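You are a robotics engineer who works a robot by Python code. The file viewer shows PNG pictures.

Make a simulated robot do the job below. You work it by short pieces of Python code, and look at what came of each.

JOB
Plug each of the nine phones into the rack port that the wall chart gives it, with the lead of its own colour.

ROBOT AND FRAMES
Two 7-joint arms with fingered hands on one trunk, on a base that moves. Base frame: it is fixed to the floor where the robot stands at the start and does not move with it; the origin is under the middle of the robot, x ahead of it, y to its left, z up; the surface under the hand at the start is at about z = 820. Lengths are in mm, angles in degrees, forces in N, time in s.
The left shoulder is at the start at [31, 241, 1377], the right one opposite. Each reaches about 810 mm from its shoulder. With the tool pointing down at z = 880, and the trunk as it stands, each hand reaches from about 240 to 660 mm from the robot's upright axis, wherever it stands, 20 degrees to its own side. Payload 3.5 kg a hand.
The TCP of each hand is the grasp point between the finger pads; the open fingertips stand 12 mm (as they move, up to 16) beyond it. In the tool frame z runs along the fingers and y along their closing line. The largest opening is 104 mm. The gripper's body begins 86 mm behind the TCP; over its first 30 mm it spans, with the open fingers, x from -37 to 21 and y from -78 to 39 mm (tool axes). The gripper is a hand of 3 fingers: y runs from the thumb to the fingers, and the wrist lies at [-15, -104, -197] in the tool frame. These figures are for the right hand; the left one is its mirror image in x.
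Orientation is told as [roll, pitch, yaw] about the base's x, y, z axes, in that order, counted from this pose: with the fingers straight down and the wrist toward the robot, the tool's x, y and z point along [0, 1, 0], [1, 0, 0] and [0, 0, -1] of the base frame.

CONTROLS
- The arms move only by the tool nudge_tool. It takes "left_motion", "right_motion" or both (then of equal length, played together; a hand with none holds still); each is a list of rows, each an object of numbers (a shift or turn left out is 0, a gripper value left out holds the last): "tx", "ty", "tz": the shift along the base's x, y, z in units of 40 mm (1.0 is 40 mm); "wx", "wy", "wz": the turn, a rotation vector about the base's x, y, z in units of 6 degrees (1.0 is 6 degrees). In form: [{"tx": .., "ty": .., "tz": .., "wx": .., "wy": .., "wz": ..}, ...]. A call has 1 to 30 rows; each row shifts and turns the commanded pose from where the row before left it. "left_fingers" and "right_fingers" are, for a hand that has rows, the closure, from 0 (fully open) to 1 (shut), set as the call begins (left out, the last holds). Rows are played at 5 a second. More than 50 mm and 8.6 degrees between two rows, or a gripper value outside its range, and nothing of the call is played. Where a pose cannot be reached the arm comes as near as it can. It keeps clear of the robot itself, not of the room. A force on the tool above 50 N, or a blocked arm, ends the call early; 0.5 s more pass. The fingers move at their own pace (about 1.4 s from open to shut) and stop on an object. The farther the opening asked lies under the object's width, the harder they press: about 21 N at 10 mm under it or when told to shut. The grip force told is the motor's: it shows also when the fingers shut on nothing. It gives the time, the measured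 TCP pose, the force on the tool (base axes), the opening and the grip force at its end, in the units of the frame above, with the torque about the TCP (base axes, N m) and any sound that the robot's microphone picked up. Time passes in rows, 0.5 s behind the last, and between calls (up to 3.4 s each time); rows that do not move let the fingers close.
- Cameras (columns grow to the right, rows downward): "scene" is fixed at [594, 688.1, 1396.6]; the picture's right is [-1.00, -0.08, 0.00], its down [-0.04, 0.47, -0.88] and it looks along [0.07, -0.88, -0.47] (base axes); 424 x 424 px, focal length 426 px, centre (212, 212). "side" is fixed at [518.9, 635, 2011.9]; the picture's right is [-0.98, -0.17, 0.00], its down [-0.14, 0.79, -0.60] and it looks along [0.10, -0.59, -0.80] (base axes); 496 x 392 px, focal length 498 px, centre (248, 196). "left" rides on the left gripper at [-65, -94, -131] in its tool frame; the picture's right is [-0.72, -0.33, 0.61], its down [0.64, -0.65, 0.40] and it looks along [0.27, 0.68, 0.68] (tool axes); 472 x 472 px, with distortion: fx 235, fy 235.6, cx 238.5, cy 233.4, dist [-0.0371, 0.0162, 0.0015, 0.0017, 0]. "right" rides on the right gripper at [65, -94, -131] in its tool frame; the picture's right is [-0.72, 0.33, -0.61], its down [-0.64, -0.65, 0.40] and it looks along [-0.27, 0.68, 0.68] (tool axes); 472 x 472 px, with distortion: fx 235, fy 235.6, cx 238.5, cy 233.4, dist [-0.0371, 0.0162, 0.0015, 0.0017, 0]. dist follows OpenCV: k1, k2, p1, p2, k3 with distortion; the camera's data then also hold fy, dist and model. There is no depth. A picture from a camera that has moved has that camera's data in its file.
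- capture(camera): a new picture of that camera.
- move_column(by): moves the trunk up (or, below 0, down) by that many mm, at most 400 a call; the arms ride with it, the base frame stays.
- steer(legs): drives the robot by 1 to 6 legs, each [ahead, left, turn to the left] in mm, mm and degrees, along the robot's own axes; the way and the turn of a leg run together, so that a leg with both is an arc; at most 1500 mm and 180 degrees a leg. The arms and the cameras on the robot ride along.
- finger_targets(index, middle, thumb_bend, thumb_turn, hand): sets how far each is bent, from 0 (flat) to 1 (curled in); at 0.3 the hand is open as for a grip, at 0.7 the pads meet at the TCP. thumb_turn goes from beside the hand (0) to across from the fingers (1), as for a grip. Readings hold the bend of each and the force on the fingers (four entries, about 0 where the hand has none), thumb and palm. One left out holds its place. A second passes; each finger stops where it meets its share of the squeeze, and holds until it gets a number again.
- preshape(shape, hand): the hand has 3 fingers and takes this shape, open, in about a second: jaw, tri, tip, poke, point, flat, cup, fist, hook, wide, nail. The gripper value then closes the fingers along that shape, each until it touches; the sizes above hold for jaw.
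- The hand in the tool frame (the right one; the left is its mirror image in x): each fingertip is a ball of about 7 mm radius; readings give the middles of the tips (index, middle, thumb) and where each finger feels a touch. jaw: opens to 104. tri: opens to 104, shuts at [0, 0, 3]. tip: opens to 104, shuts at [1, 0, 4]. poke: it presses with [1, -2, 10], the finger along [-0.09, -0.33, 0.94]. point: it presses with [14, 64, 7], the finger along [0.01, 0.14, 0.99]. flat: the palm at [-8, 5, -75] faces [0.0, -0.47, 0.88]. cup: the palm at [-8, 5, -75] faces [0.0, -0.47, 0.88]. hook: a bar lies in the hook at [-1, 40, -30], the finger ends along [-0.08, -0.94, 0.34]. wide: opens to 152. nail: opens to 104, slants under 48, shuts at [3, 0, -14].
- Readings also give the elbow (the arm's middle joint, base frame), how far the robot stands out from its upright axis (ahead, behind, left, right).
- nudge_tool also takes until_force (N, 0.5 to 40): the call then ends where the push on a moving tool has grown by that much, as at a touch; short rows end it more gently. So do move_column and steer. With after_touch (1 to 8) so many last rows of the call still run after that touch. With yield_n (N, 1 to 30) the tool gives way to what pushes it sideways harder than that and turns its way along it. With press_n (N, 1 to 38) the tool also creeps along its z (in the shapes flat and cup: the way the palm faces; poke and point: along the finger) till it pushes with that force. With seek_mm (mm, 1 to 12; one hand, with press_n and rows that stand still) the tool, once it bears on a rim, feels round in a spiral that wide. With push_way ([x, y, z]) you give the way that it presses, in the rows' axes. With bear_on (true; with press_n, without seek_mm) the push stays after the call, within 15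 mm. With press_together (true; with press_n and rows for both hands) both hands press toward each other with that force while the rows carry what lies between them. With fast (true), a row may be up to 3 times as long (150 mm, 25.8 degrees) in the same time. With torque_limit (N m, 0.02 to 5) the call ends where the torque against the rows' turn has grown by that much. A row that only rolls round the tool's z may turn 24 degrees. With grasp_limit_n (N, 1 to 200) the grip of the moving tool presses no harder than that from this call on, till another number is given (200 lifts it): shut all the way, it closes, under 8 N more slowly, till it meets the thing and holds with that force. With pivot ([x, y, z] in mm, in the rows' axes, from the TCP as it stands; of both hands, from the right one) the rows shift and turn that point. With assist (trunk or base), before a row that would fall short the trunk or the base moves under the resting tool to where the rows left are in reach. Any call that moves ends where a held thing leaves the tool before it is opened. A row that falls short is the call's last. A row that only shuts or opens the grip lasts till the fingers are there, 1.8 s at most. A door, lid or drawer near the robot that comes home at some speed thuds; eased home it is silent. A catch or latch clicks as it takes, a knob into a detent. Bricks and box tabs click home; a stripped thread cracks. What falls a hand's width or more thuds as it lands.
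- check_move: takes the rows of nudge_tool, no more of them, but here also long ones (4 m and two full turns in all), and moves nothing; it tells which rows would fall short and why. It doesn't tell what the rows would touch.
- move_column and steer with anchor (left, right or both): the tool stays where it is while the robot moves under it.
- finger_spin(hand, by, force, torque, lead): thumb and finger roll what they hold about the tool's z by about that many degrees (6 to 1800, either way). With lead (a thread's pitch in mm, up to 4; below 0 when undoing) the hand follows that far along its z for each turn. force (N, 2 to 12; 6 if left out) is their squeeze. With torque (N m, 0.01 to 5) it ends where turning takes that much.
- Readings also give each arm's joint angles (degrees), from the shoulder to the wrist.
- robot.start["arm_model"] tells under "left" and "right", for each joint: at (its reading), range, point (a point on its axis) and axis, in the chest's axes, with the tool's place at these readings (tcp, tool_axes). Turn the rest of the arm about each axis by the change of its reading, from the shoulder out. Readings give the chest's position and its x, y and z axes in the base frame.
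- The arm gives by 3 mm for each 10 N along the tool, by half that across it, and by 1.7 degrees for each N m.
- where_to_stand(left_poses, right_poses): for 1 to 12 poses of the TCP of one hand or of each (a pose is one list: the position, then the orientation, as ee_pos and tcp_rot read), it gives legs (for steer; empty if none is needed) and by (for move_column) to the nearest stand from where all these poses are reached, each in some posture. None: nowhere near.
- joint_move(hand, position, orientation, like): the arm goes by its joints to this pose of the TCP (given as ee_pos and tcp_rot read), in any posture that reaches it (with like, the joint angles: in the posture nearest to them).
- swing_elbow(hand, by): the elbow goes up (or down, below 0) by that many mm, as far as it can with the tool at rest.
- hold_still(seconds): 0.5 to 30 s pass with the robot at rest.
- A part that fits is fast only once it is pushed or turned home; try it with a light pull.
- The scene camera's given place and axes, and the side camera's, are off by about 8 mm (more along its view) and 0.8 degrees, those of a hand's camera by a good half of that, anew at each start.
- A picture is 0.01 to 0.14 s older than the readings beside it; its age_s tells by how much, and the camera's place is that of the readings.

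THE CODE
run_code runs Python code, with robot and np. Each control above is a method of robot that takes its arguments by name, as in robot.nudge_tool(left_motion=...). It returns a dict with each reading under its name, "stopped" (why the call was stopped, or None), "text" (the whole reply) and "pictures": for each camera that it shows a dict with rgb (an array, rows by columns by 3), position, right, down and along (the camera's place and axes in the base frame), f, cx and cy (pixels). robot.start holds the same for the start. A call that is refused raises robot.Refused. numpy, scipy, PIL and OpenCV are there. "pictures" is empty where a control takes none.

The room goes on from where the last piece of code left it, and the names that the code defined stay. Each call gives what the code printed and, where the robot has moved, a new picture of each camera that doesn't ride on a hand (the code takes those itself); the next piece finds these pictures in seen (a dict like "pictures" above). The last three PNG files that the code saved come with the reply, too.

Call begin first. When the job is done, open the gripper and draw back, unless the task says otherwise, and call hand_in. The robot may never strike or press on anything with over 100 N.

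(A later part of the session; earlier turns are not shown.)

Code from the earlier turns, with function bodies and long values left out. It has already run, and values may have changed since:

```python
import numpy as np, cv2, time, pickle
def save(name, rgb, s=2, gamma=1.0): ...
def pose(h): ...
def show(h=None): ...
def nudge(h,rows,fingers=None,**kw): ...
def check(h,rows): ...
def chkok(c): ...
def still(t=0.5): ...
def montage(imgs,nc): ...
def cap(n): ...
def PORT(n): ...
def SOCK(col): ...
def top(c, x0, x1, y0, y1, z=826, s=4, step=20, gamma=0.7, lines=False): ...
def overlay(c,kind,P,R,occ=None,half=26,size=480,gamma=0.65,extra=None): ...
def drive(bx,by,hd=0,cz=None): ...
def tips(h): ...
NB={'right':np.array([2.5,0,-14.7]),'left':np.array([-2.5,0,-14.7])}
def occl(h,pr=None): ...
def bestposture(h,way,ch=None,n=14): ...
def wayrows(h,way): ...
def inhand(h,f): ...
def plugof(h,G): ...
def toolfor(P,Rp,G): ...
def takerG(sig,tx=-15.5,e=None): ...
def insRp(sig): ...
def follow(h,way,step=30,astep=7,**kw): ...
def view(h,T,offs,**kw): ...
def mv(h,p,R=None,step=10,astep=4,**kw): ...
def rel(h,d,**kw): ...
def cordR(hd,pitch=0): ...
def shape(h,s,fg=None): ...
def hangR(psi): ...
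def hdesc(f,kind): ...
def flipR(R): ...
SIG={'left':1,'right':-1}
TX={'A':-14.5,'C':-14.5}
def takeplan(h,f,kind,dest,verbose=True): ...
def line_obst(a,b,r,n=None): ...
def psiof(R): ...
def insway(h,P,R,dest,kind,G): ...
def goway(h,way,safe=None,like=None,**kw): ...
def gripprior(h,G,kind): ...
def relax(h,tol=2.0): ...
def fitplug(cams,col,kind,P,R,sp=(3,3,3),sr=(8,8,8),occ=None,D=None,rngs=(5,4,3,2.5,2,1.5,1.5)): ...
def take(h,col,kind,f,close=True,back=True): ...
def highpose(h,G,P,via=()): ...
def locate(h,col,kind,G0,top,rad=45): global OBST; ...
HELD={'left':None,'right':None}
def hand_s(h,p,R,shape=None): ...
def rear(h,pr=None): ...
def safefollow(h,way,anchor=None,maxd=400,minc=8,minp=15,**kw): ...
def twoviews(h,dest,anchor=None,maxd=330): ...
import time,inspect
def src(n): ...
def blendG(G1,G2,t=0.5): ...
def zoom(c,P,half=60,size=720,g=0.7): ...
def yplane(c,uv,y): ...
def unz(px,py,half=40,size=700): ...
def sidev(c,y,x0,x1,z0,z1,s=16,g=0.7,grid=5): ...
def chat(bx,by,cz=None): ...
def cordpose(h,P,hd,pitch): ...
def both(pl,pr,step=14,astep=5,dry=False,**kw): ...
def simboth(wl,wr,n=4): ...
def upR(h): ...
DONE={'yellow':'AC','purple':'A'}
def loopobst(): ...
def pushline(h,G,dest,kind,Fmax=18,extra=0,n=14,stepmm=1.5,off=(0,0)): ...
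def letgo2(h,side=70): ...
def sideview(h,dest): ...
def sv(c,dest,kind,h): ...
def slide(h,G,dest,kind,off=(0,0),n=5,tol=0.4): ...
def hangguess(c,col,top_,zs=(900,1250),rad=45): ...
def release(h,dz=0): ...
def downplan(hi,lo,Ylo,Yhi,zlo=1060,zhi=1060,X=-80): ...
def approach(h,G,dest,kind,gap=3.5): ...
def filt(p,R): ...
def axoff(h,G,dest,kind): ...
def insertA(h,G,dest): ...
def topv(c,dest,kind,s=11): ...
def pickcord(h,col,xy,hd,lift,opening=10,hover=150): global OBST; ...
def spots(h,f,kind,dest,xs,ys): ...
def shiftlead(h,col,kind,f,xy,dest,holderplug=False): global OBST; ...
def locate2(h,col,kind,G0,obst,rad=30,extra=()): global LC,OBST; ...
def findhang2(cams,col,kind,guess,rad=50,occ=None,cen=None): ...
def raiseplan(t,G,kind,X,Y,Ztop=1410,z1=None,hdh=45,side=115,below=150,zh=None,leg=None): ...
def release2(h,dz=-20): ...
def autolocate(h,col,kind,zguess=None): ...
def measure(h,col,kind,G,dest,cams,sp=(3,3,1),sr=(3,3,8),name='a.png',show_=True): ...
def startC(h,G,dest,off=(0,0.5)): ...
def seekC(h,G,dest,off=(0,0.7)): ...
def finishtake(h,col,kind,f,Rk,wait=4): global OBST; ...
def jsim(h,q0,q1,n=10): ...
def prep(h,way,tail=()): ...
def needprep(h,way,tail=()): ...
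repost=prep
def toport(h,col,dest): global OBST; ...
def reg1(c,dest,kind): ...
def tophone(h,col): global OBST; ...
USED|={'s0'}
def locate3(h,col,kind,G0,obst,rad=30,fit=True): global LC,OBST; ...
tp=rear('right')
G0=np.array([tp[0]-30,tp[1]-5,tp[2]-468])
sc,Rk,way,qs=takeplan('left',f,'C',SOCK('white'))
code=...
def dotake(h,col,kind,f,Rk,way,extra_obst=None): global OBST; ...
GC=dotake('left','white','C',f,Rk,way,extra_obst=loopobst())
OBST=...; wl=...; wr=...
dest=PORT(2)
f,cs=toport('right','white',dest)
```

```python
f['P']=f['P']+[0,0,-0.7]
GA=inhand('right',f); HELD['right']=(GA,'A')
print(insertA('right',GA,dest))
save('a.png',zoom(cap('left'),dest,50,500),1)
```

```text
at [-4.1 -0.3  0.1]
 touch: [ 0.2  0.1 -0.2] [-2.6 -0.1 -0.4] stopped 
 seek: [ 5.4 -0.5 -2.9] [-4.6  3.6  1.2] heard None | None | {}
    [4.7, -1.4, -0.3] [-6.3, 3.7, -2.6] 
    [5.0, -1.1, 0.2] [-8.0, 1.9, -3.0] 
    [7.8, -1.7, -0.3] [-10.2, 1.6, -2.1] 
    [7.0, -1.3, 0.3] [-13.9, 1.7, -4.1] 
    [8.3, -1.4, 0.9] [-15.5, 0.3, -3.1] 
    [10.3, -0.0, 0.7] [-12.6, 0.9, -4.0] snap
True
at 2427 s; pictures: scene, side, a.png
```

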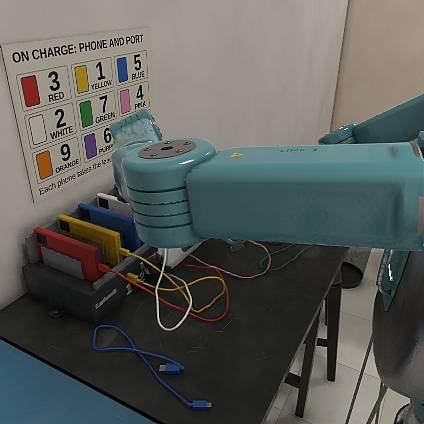

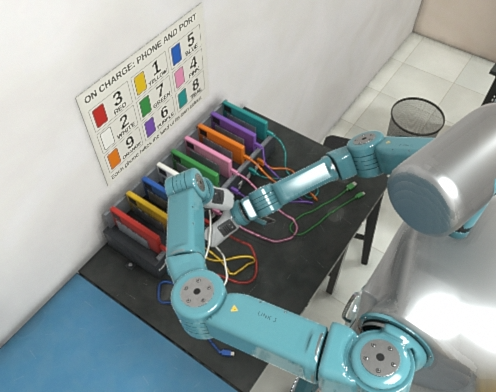

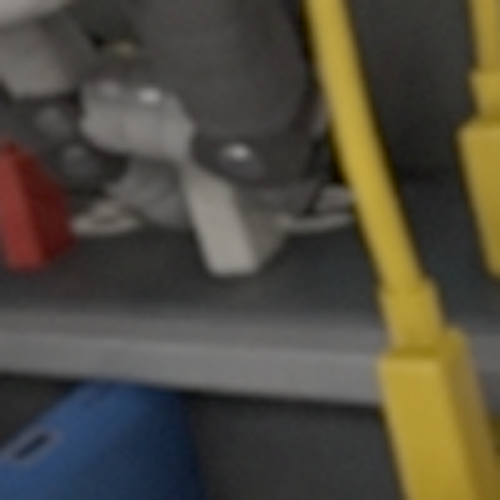

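```python
print(relax('right')); OBST=np.zeros((0,4)); Ri=insRp(1); print(pose('left')[0])
way=[(pose('left')[0]+[-10,40,70],pose('left')[1]),toolfor(np.array([-85,220,1100.]),Ri,GC)]
safefollow('left',way,minp=8,step=10)
nudge('right',[{}]*3,fingers=0.82); r=rel('right',[-12,0,40],step=8,until_force=4); r=rel('right',[-20,-20,90],step=12,until_force=4); rel('right',[-20,-190,40],step=20); HELD['right']=None
USED|={'p1','d1'}; DONE['white']='A'
still(0.5); save('a.png',np.hstack([cap('left')['rgb'],cap('right')['rgb']]),1.5)
```

```text
[-1.9  2.3 -7.4]
[-38.07  92.33 985.5 ]
at 2446 s; pictures: scene, side, a.png
```

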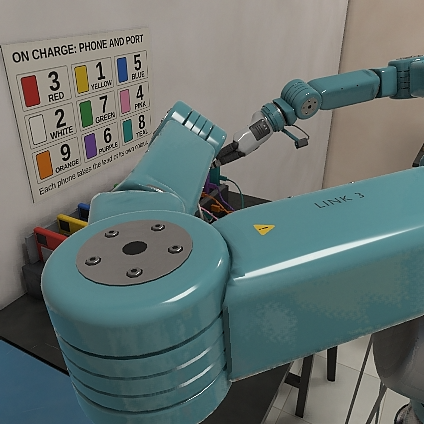

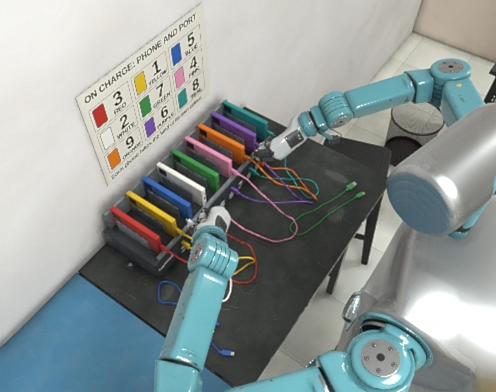

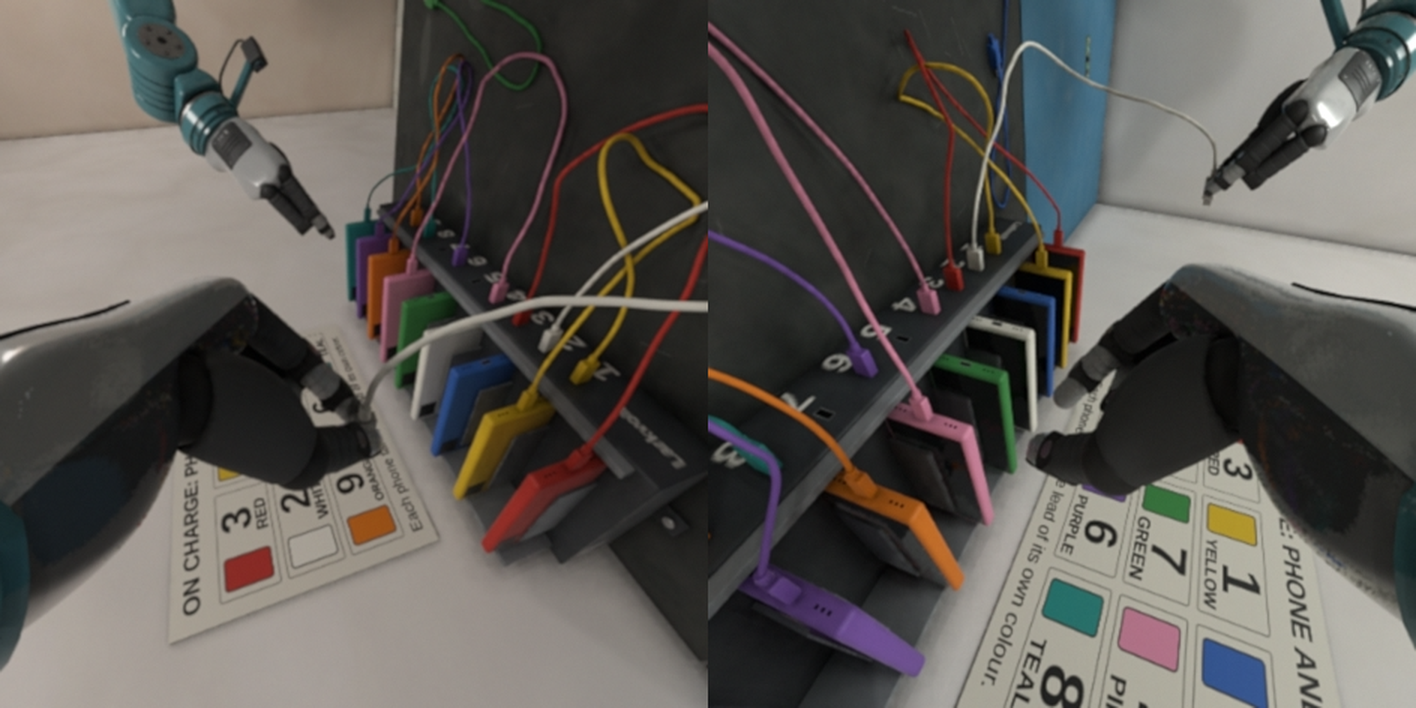

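```python
dest=SOCK('white'); f,cs=tophone('left','white')
```

```text
[-0.4 -0.1  0.1]
2
  register n 3 med 0.36 shift [-0.7  1.9  0.2] [-0.01 -0.03 -0.1 ]
  reg1 0.79 [-0.  0.  0.]
  register: only 1
  reg1 0.91 [-0.9  1.6  0.4]
  cen [-25.6  57.3 928.1] head 0.2 pitch 4.0 roll 90.4 q 0.67 sd [0.3 0.4 0.3 4.5 2.1 2.8] tip-dest [-14.6  -0.6  -0.5] balls [[-14.1, 2.2, 6.7], [-14.5, 2.6, -8.1]]
at 2459 s; pictures: scene, side, a.png
```

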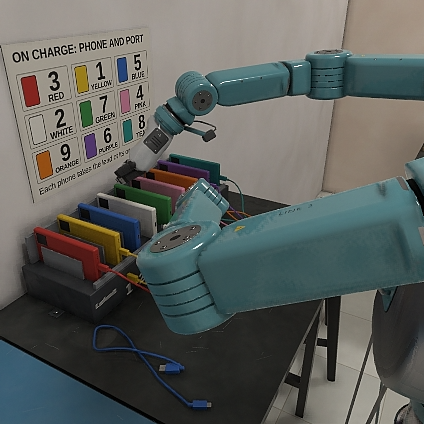

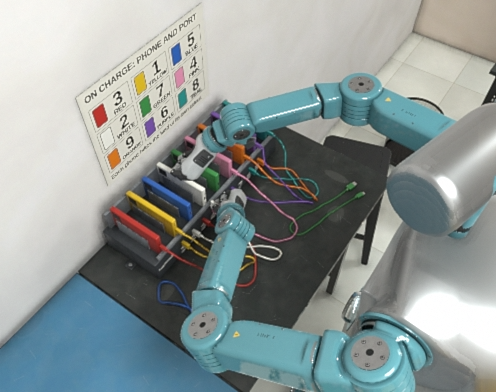

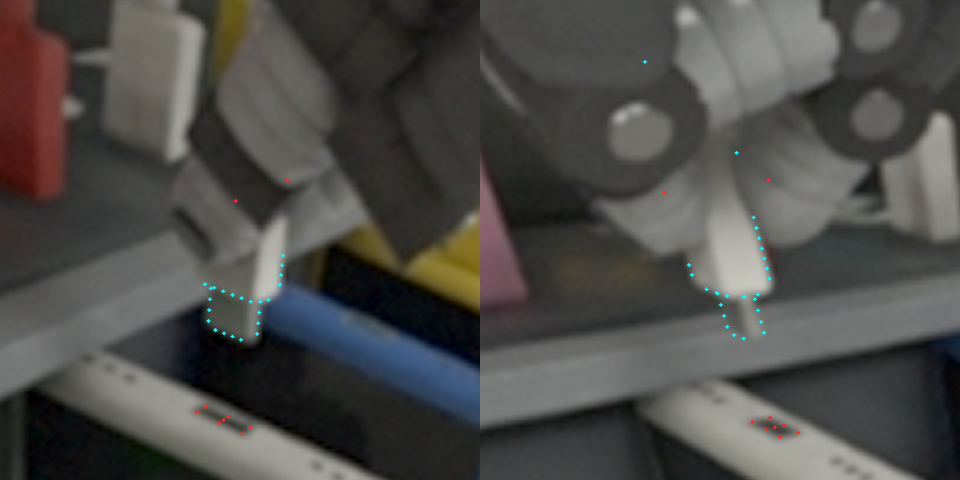

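```python
GC=blendG(GC,inhand('left',f),0.8); HELD['left']=(GC,'C'); startC('left',GC,dest,off=(0,0.5))
```

```text
at [-4.3 -0.   0.1]
 touch: [ 2.3 -0.6 -0.1] [-0.6  0.1 -0.4] stopped 
    [2.9, -2.4, 0.4] [-4.7, 0.3, -0.8]
at 2467 s; pictures: scene, side, a.png
```

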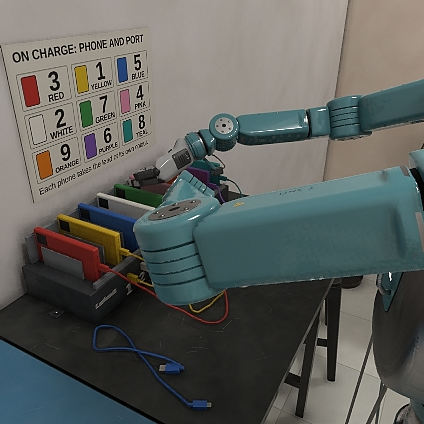

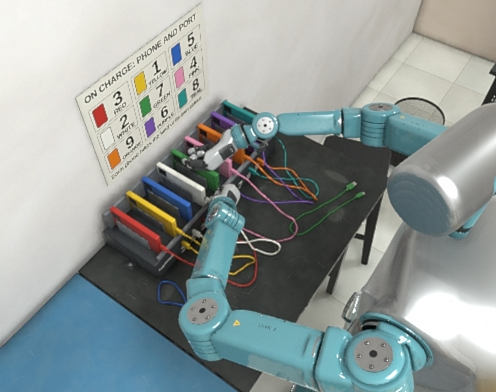

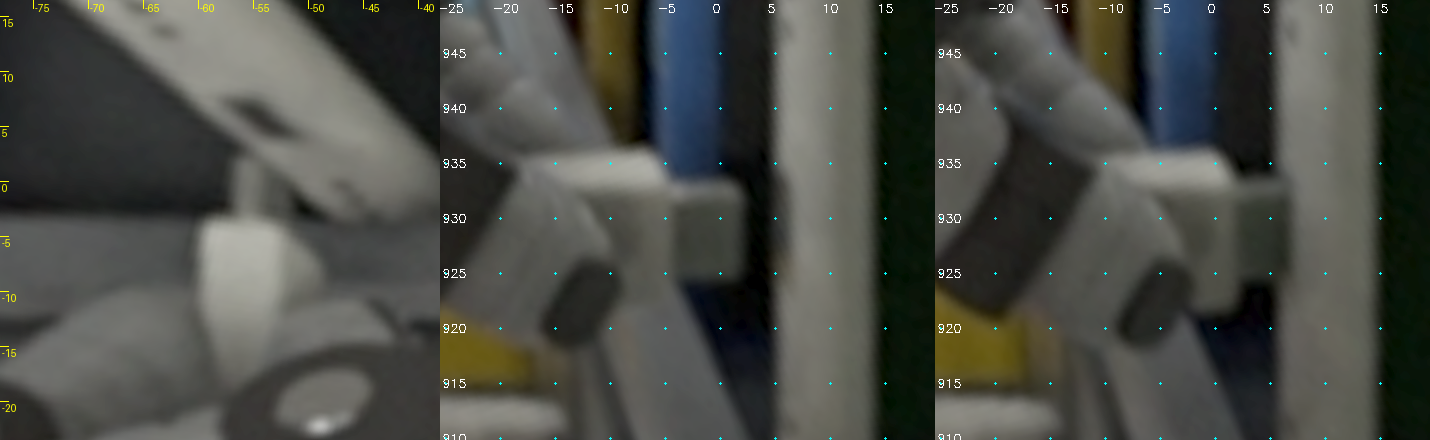

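```python
seekC('left',GC,dest,off=(-0.3,0.5))
```

```text
seek: [5.1 3.1 1.3] [-2.1 -1.2 -0.3] heard None | None | {}
[5.  2.6 1. ] [-1.9  0.5  0.4]
at 2486 s; pictures: scene, side, a.png
```

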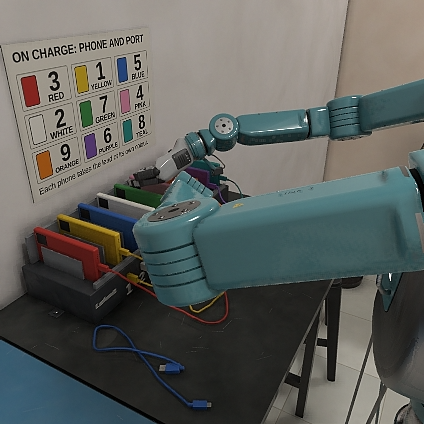

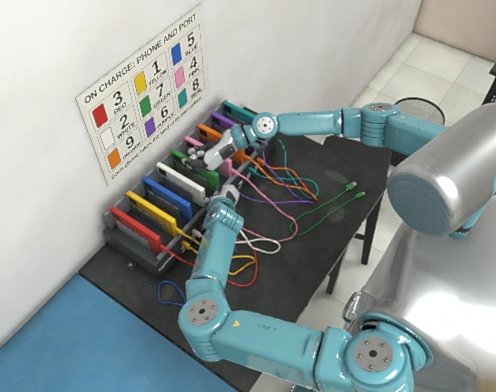

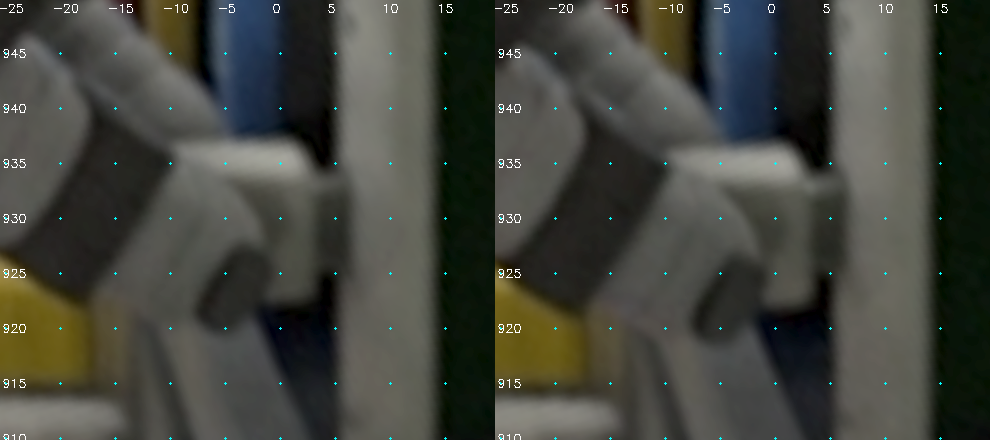

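```python
snap=pushline('left',GC,dest,'C',Fmax=16,off=(1.0,0.7),n=10); print(snap)
save('a.png',sv(cap('right'),dest,'C','right'),1)
```

```text
[6.0, -0.2, -0.4] [-4.9, 1.2, 0.5] 
    [5.1, -0.6, -1.3] [-7.3, 1.6, 1.0] 
    [6.5, 0.9, 0.6] [-9.3, 0.8, 0.8] 
    [8.0, -1.2, 0.2] [-8.2, -0.3, 1.0] snap
True
at 2490 s; pictures: scene, side, a.png
```

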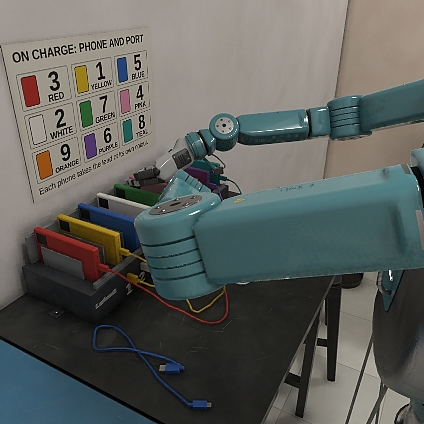

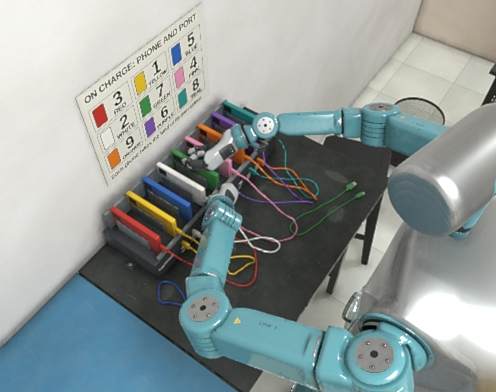

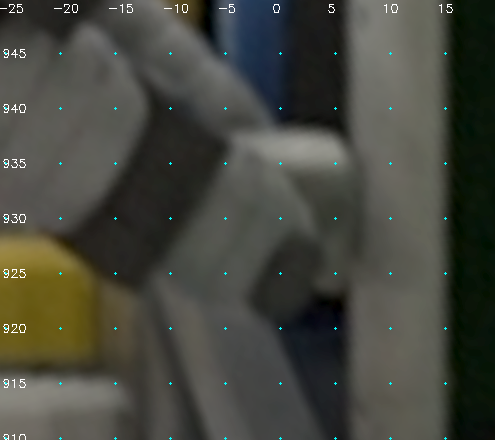

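```python
print(relax('left')); OBST=np.zeros((0,4))
rel('right',[-10,-30,70],step=15); rel('right',[-120,-170,30],step=25)
letgo2('left',60); USED|={'s3'}; DONE['white']='AC'; rel('left',[-30,60,50],step=25); OBST=loopobst()
cL=view('left',np.array([-150,300,825.]),[(0,0,320),(-40,20,320),(-60,-40,330),(0,-60,330)],uvs=[(236,200),(200,160),(280,140),(236,120),(150,170)])
save('a.png',top(cL,-330,30,170,400,z=822,s=2.6),1); show(); print(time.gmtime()[3:5])
```

```text
[-0.1 -0.5 -1. ]
left p [-67.2 262.3 998.2] y [-0.35 -0.65 -0.67] z [ 0.49  0.48 -0.72] F [ 0.5 -0.4 -1.1] w 19.7 gf 0.0 q [ 101.   25. -107.   86.   87.  -70.  -64.]
right p [ -41.3 -186.9 1102.5] y [-0.19  0.98 -0.03] z [ 0.91  0.16 -0.39] F [-0.7  0.6 -0.6] w 17.4 gf 0.1 q [  59.   72.  -57.  101.  128.  -30. -130.]
(5, 25)
at 2509 s; pictures: scene, side, a.png
```

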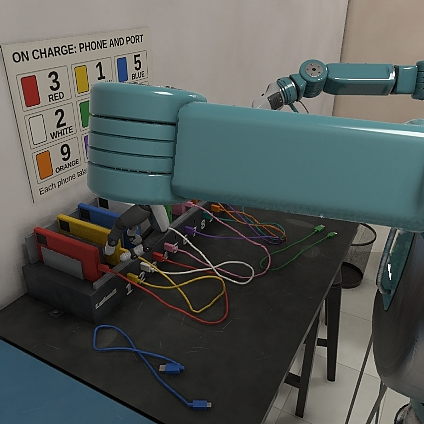

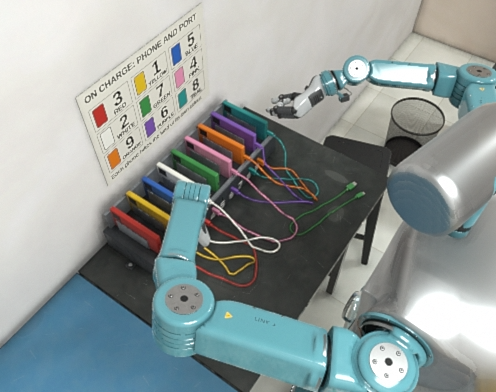

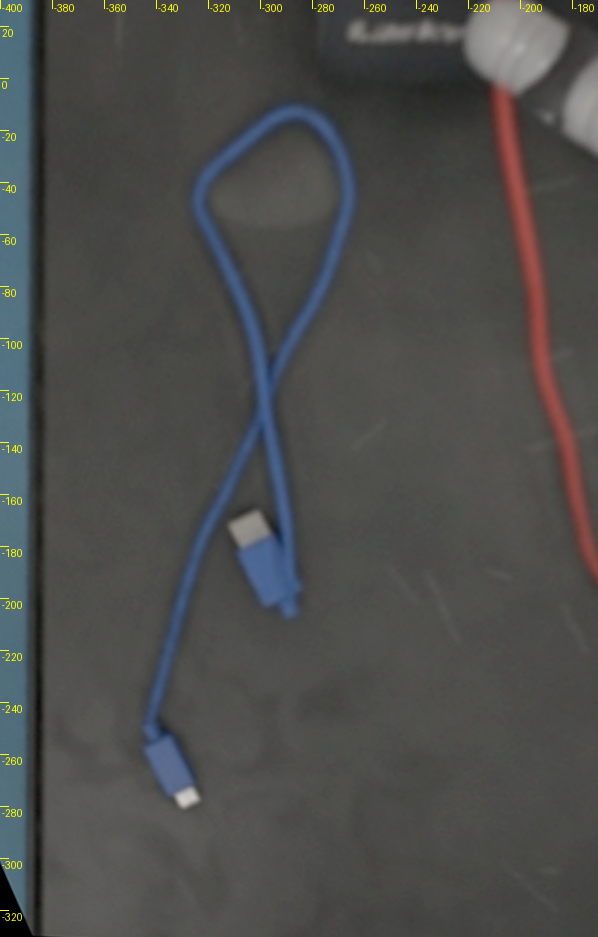

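```python
OBST=np.zeros((0,4)); rel('left',[0,10,50],step=20); drive(-592,110)
lift=[cordpose('left',[-95,295,900],-88,0),cordpose('left',[-130,300,1000],-75,12),cordpose('left',[-160,300,1110],-60,28),cordpose('left',[-160,290,1210],-55,38),cordpose('left',[-150,260,1305],-50,40)]
Rg=cordR(-92); pg=np.array([-78,276,828.])-Rg@NB['left']
print(bestposture('left',[(pg+[0,0,150],Rg),(pg,Rg)]+lift)[0])
pickcord('left','blue',(-78,276),-92,lift)
r=follow('left',lift,step=7,astep=3,until_force=3); still(1.0)
save('a.png',cap('left')['rgb'],1.2); show()
```

```text
base [-594.4  110.7    0.1] chest [-565.  113. 1261.]
16.681222015990357
 snap -0.3 [ 0.   0.3 -0.1]
 at [-78.  276.3 822. ]
 down: err [0.9 0.7 1.1] tip z [827.9 828.9] F [-0.3  0.7  3.5] touch [[-5.7, 15.0, -7.4], None, None] 
 shut: w 0.0 gf 13.8 tip z [827.9 828.8] touch [[-6.9, 8.0, -6.2], None, [1.1, -1.5, -5.9]] 
 up: w 0.0 gf 13.5 touch None
left p [-141.2  253.9 1296.2] y [ 0.5  -0.59  0.64] z [ 0.41 -0.49 -0.77] F [-0.4 -0.1 -0.1] w 0.0 gf 13.6 q [102.  70. -72. 126.  93. -32.  14.]
right p [ -25.9 -176.2 1101.2] y [-0.19  0.98 -0.03] z [ 0.91  0.16 -0.39] F [-1.   0.1 -0.2] w 17.4 gf 0.1 q [  58.   72.  -57.  101.  128.  -30. -130.]
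at 2554 s; pictures: scene, side, b.png, a.png
```

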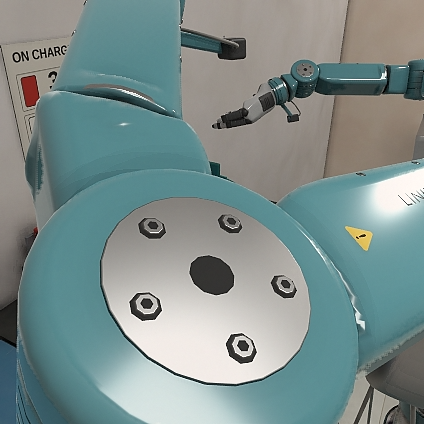

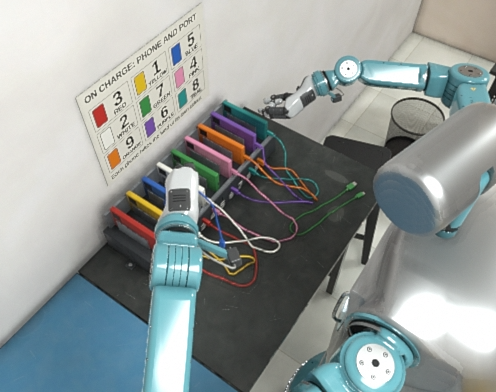

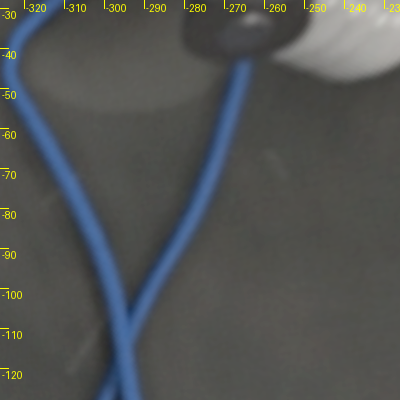

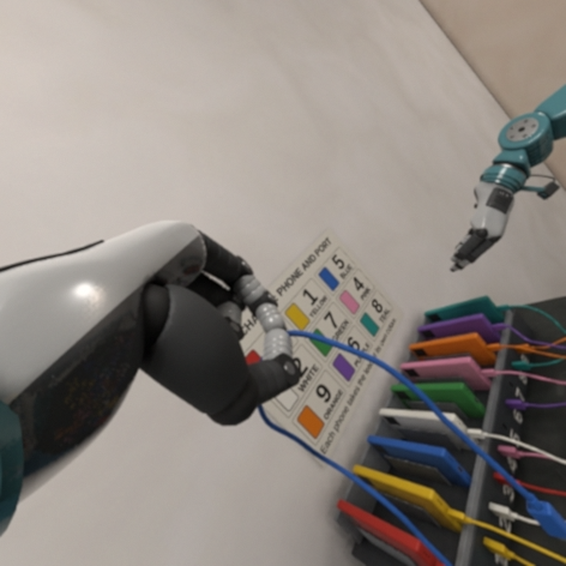

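```python
mv('left',*cordpose('left',[-150,90,1300],-45,40),step=8)
drive(-615,55)
top_=tips('left')[[0,2]].mean(0); G0=top_-[-15,-10,290]; print(top_)
Gt=takerG(-1,TX['A']); Rk=hangR(25); Rk=Rk if abs(psiof(Rk)-25)<5 else flipR(Rk); p,Rt=toolfor(G0,Rk,Gt)
way=[(p-55*Rt[:,2],Rt),(p,Rt)]+insway('right',G0,Rk,PORT(5),'A',Gt)
repost('right',way); still(3)
ob=np.vstack([line_obst(G0-[0,0,35],top_,32),line_obst(top_+[-25,-25,-215],top_,25),loopobst()])
f=locate3('right','blue','A',G0,ob,rad=40)
sc,Rk,way,qs=takeplan('right',f,'A',PORT(5)); print(sc)
```

```text
base [-615.8   56.7    0.4] chest [-588.   57. 1266.]
[-171.54   32.31 1299.03]
 prep score 34 [ 46.  54. -21.  98.  99. -77.  15.]
  psi scores [(11, 1.03), (13, 1.04), (32, 0.91), (45, 0.83), (59, 0.75), (112, 0.74), (123, 0.65), (169, 0.76), (8, 1.01)]
  cen [-151.    41.5 1032.2] X [ 0.  0. -1.] psi 13 q 0.31 sd [1.  0.8 0.3 2.6 1.  1.9]
  option psi 13 score 27 pair 99 [ 71.  44. -76. 116.  54. -45.  78.]
  option psi -167 score -99 pair -99 None
27.233850144813402
at 2573 s; pictures: scene, side, a.png, b.png
```

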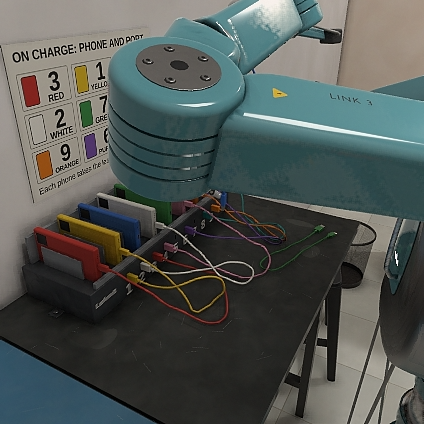

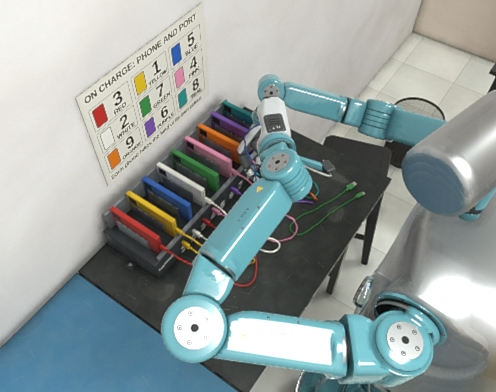

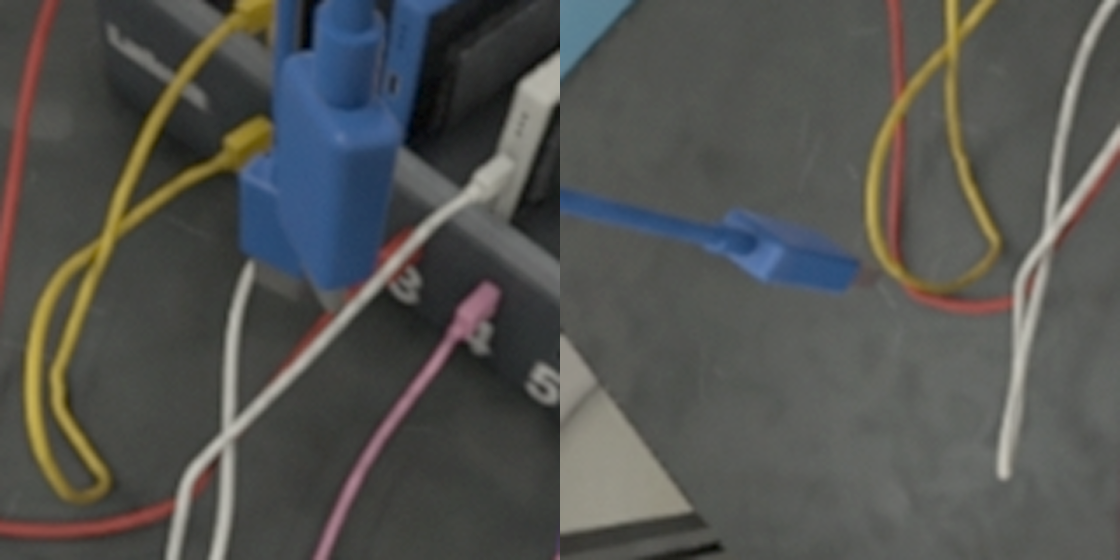

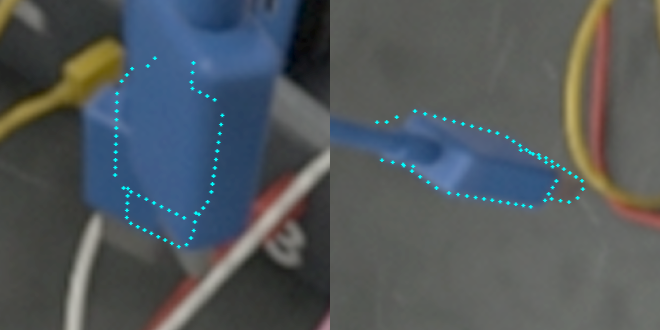

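```python
OBST=np.zeros((0,4)); print(pose('right')[0])
rel('right',[0,-110,30],step=20)
w=[cordpose('left',[-170,35,1295],-105,35)]; c=check('left',wayrows('left',w)); print(c['text'][:100])
if chkok(c):
    follow('left',w,step=6,astep=2.5); still(5)
    top_=tips('left')[[0,2]].mean(0); G0=np.array([top_[0]+20,top_[1]-5,1025])
    ob=np.vstack([line_obst(G0-[0,0,35],top_,28),line_obst(top_+[-50,12,-205],top_,25),loopobst()])
    f=locate3('right','blue','A',G0,ob,rad=35)
    sc,Rk,way,qs=takeplan('right',f,'A',PORT(5)); print(sc)
```

```text
[-109.01  -42.93  998.3 ]
every row is in reach
left fingertips at the last pose, as now bent (base frame): [[600.0, -65.0, 12
  psi scores [(10, 1.47), (11, 1.48), (25, 1.1), (38, 1.07), (63, 1.0), (80, 0.9), (116, 0.85), (7, 1.42), (9, 1.45)]
  cen [-153.1   26.9 1021.3] X [ 0.01  0.01 -1.  ] psi 11 q 0.64 sd [0.3 0.3 0.2 2.1 0.8 1. ]
  option psi 11 score 25 pair 126 [ 64.  45. -71. 117.  51. -46.  77.]
  option psi -169 score -99 pair -99 None
25.376335220520517
at 2591 s; pictures: scene, side, a.png, b.png
```

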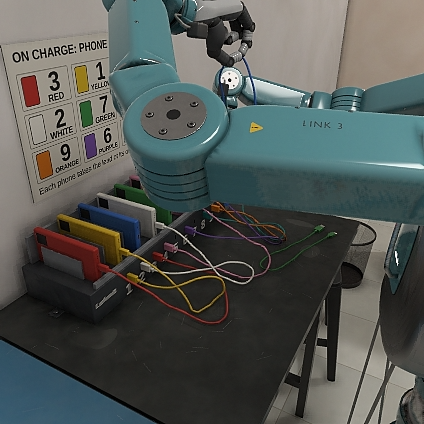

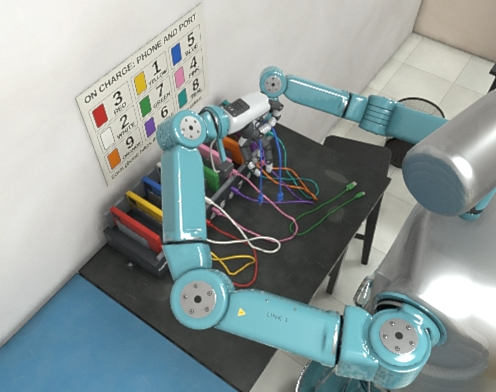

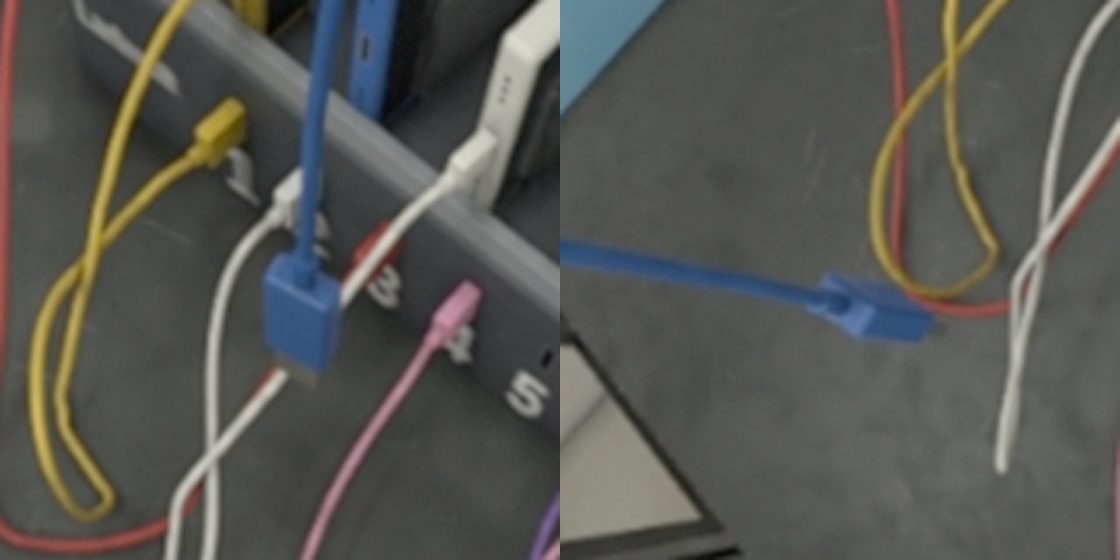

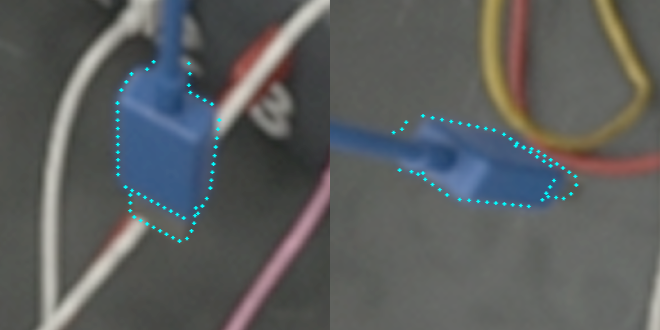

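```python
xo=np.vstack([line_obst(top_+[-50,12,-205],top_+[-30,10,0],10),loopobst()])
if needprep('right',way): repost('right',way)
GA=dotake('right','blue','A',f,Rk,way,extra_obst=xo); print(GA); show()
if GA is not None:
    HELD['right']=(GA,'A'); OBST=np.zeros((0,4))
    wl,wr,ok=raiseplan('right',GA,'A',-100,50,Ztop=1460,side=130,below=220,zh=[1275,1260,1245],hdh=65); print(ok)
```

```text
from here: score 19
 refit cen [-154.3   25.8 1021.2] X [ 0.    0.01 -1.  ] psi 12 q 0.67 sd [0.7 0.4 0.5 2.3 0.6 0.6] moved [-1.2 -1.1 -0.1]
 take: tips in plug [[-14.2, -0.3, 18.5], [-14.9, -1.0, -20.4]] q 0.8
 shut: w 2.1 gf 20.9 touch [[1.5, 2.0, 3.4], None, [0.9, -5.7, 3.0]] [[2.1, 6.3, 4.0], [-9.0, -2.7, -58.8], [0.2, -11.0, 1.9]]
(array([-8.44, -2.35, 14.94]), array([[-0.65,  0.76,  0.  ],
       [ 0.  , -0.  ,  1.  ],
       [ 0.76,  0.65,  0.  ]]))
left p [-170.8   28.4 1282.6] y [-0.21 -0.79  0.58] z [-0.15 -0.56 -0.82] F [ 0.6 -0.7 -0.2] w 0.0 gf 14.1 q [ 92.  23. -59.  78. 135. -69. -49.]
right p [-155.2   23.1 1026.1] y [0.98 0.2  0.  ] z [-0.12  0.63 -0.77] F [-0.2 -0.5  0. ] w 2.1 gf 20.9 q [ 40.  32. -39. 117.  50. -65.  57.]
 scores 29 22 pair [128, 128, 135, 146, 162, 159, 129, 117, 118, 84, 64, 57, 76, 84, 101, 119, 140] tether [254, 240, 230, 225, 225, 217, 212, 209, 207, 167, 140, 137, 159, 166, 180, 200, 225]
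True
at 2603 s; pictures: scene, side, a.png
```

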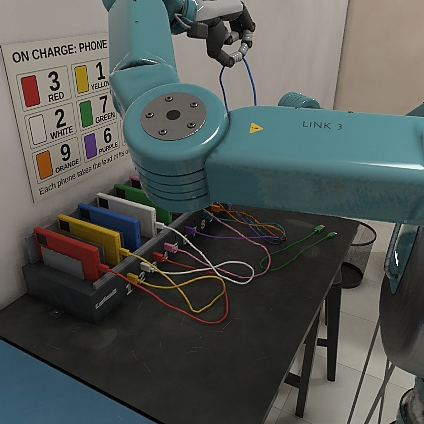

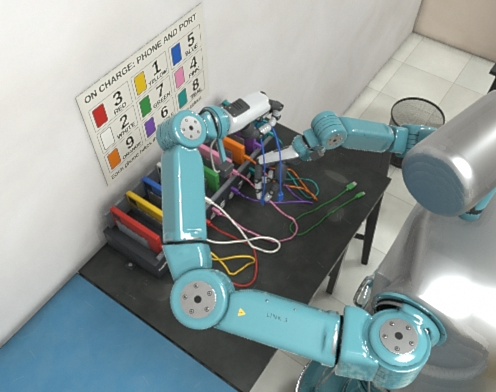

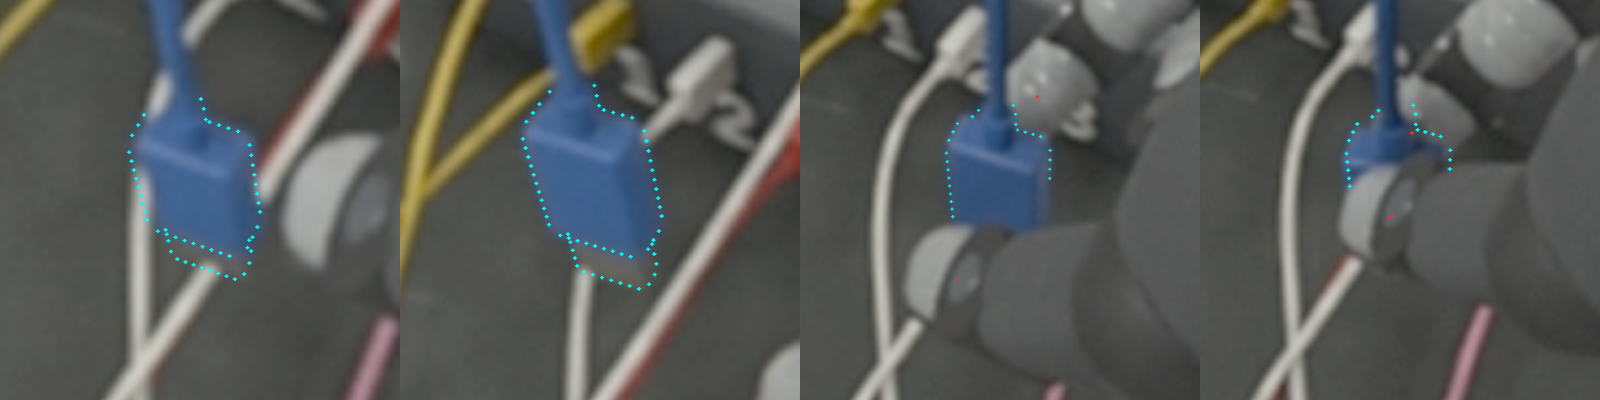

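```python
for a,b in zip(wl,wr): both(a,b,step=12,astep=4)
still(0.8); save('a.png',np.hstack([cap('left')['rgb'],cap('right')['rgb']]),1.2)
```

```text
at 2621 s; pictures: scene, side, a.png
```

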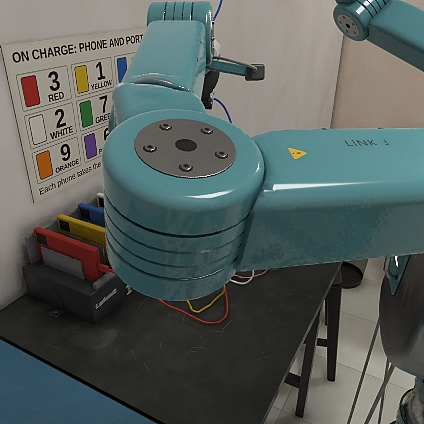

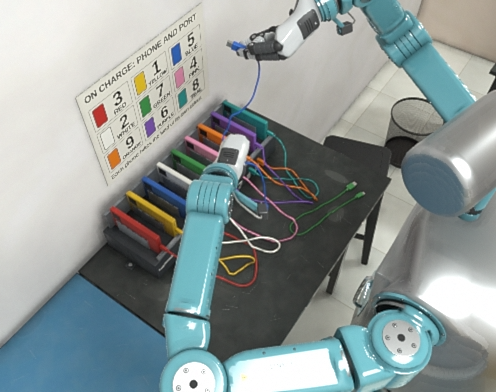

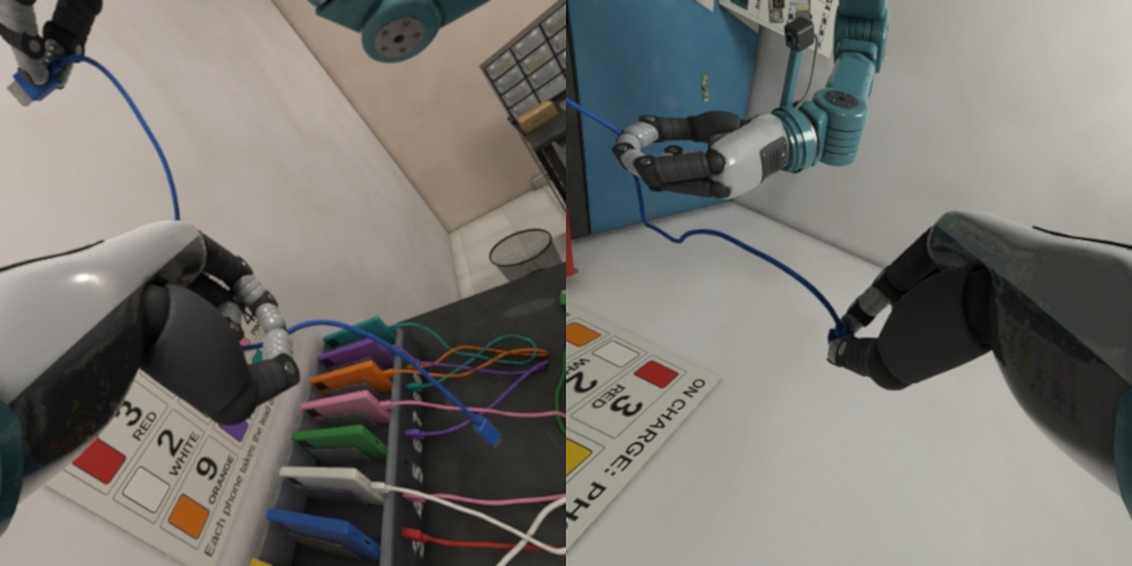

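```python
release2('left')
tp=rear('right'); G0=np.array([tp[0]-30,tp[1]-5,tp[2]-462]); print(tp)
f=locate3('left','blue','C',G0,np.vstack([line_obst(G0-[0,0,35],tp,32),loopobst()]),rad=40)
sc,Rk,way,qs=takeplan('left',f,'C',SOCK('blue')); print(sc)
```

```text
[-130.29   40.66 1451.14]
  psi scores [(155, 1.33), (171, 1.12), (11, 0.95), (70, 0.85), (107, 1.05), (129, 1.41), (135, 1.48), (137, 1.52), (151, 1.39)]
  cen [-172.8   38.   989.2] X [ 0.03 -0.02 -1.  ] psi 138 q 0.70 sd [0.6 0.3 0.3 2.7 1.2 1. ]
  option psi 138 score -99 pair -99 None
  option psi -42 score 34 pair 296 [ 57.  29. -60.  96.  85. -54.  19.]
34.05471829088388
at 2643 s; pictures: scene, side, a.png, b.png
```

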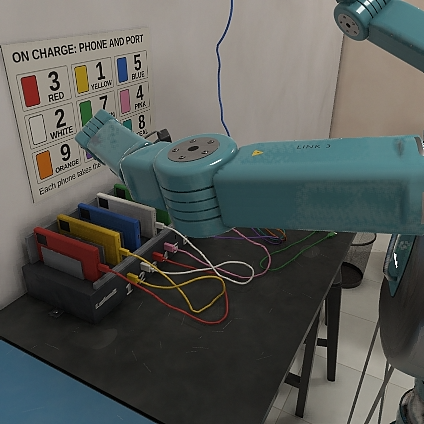

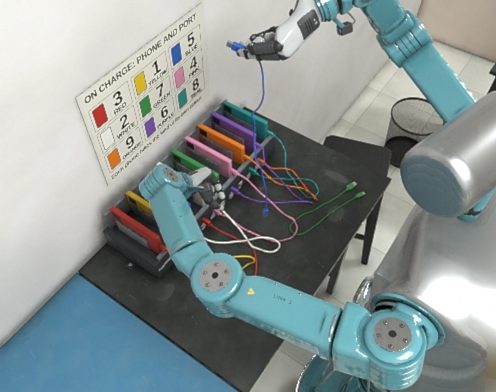

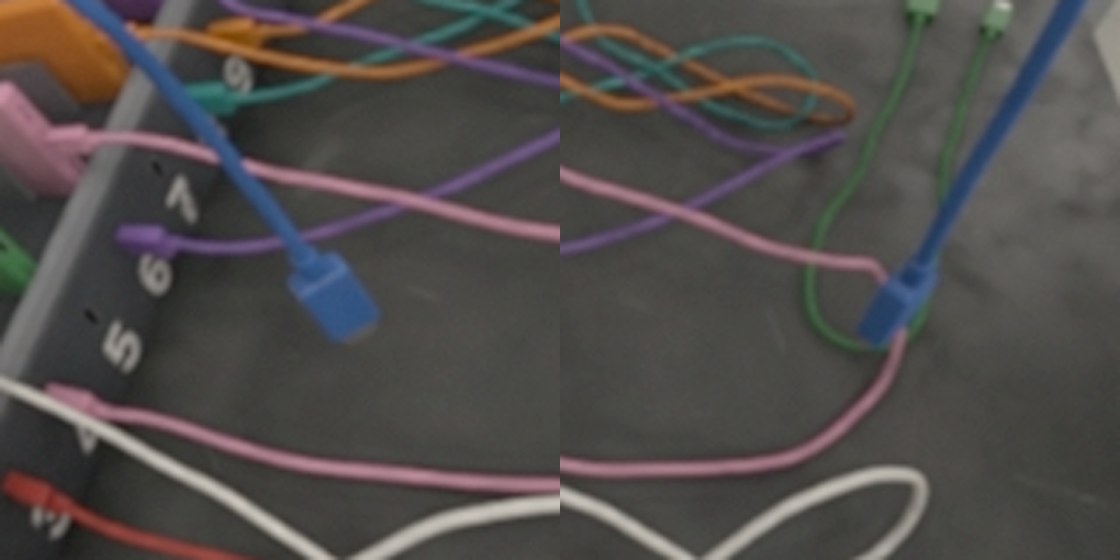

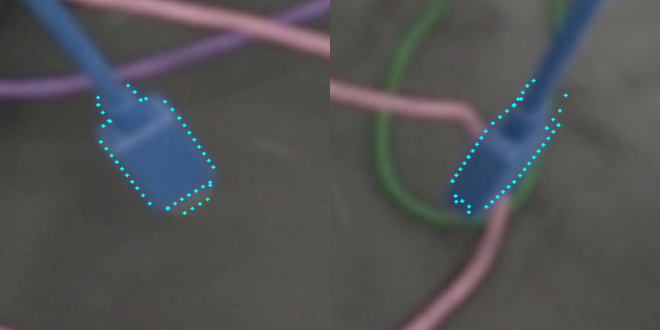

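```python
if needprep('left',way): repost('left',way)
GC=dotake('left','blue','C',f,Rk,way,extra_obst=loopobst()); print(GC); show()
if GC is not None:
    HELD['left']=(GC,'C'); OBST=np.zeros((0,4)); wl,wr,ok=downplan('right','left',150,-10,zlo=1100,zhi=1050); print(ok)
```

```text
from here: score 23
 refit cen [-172.4   38.9  989. ] X [ 0.02 -0.02 -1.  ] psi -42 q 0.67 sd [0.8 0.4 0.5 3.1 0.6 0.6] moved [ 0.3  0.9 -0.3]
 take: tips in plug [[-15.2, -0.6, 16.2], [-15.3, 0.8, -21.6]] q 0.79
 shut: w 4.5 gf 21.5 touch [[-1.2, 3.5, 2.9], None, [0.8, -3.8, 3.1]] [[-1.1, 8.5, 3.4], [9.0, -3.5, -58.5], [-0.1, -8.3, 2.4]]
(array([ 9.18,  0.1 , 14.82]), array([[ 0.65,  0.76,  0.  ],
       [ 0.  ,  0.  ,  1.  ],
       [ 0.76, -0.65,  0.  ]]))
left p [-170.9   40.4  994.1] y [ 0.74 -0.67  0.03] z [-0.41 -0.49 -0.77] F [ 0.5 -0.3  0.1] w 4.5 gf 21.5 q [ 77.  34. -88.  96. 104. -35.  16.]
right p [-117.    48.6 1458.2] y [-0.33  0.94  0.  ] z [ 0.85  0.3  -0.43] F [0.  0.  0.1] w 0.3 gf 21.0 q [111.  25. -49.  92.  90. -69. -57.]
 scores 22 21 pair [298, 274, 248, 227, 218, 204, 192, 183, 175, 129, 95, 80, 75] tether [446, 398, 354, 316, 285, 262, 242, 225, 211, 183, 166, 160, 168]
True
at 2655 s; pictures: scene, side, a.png
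```

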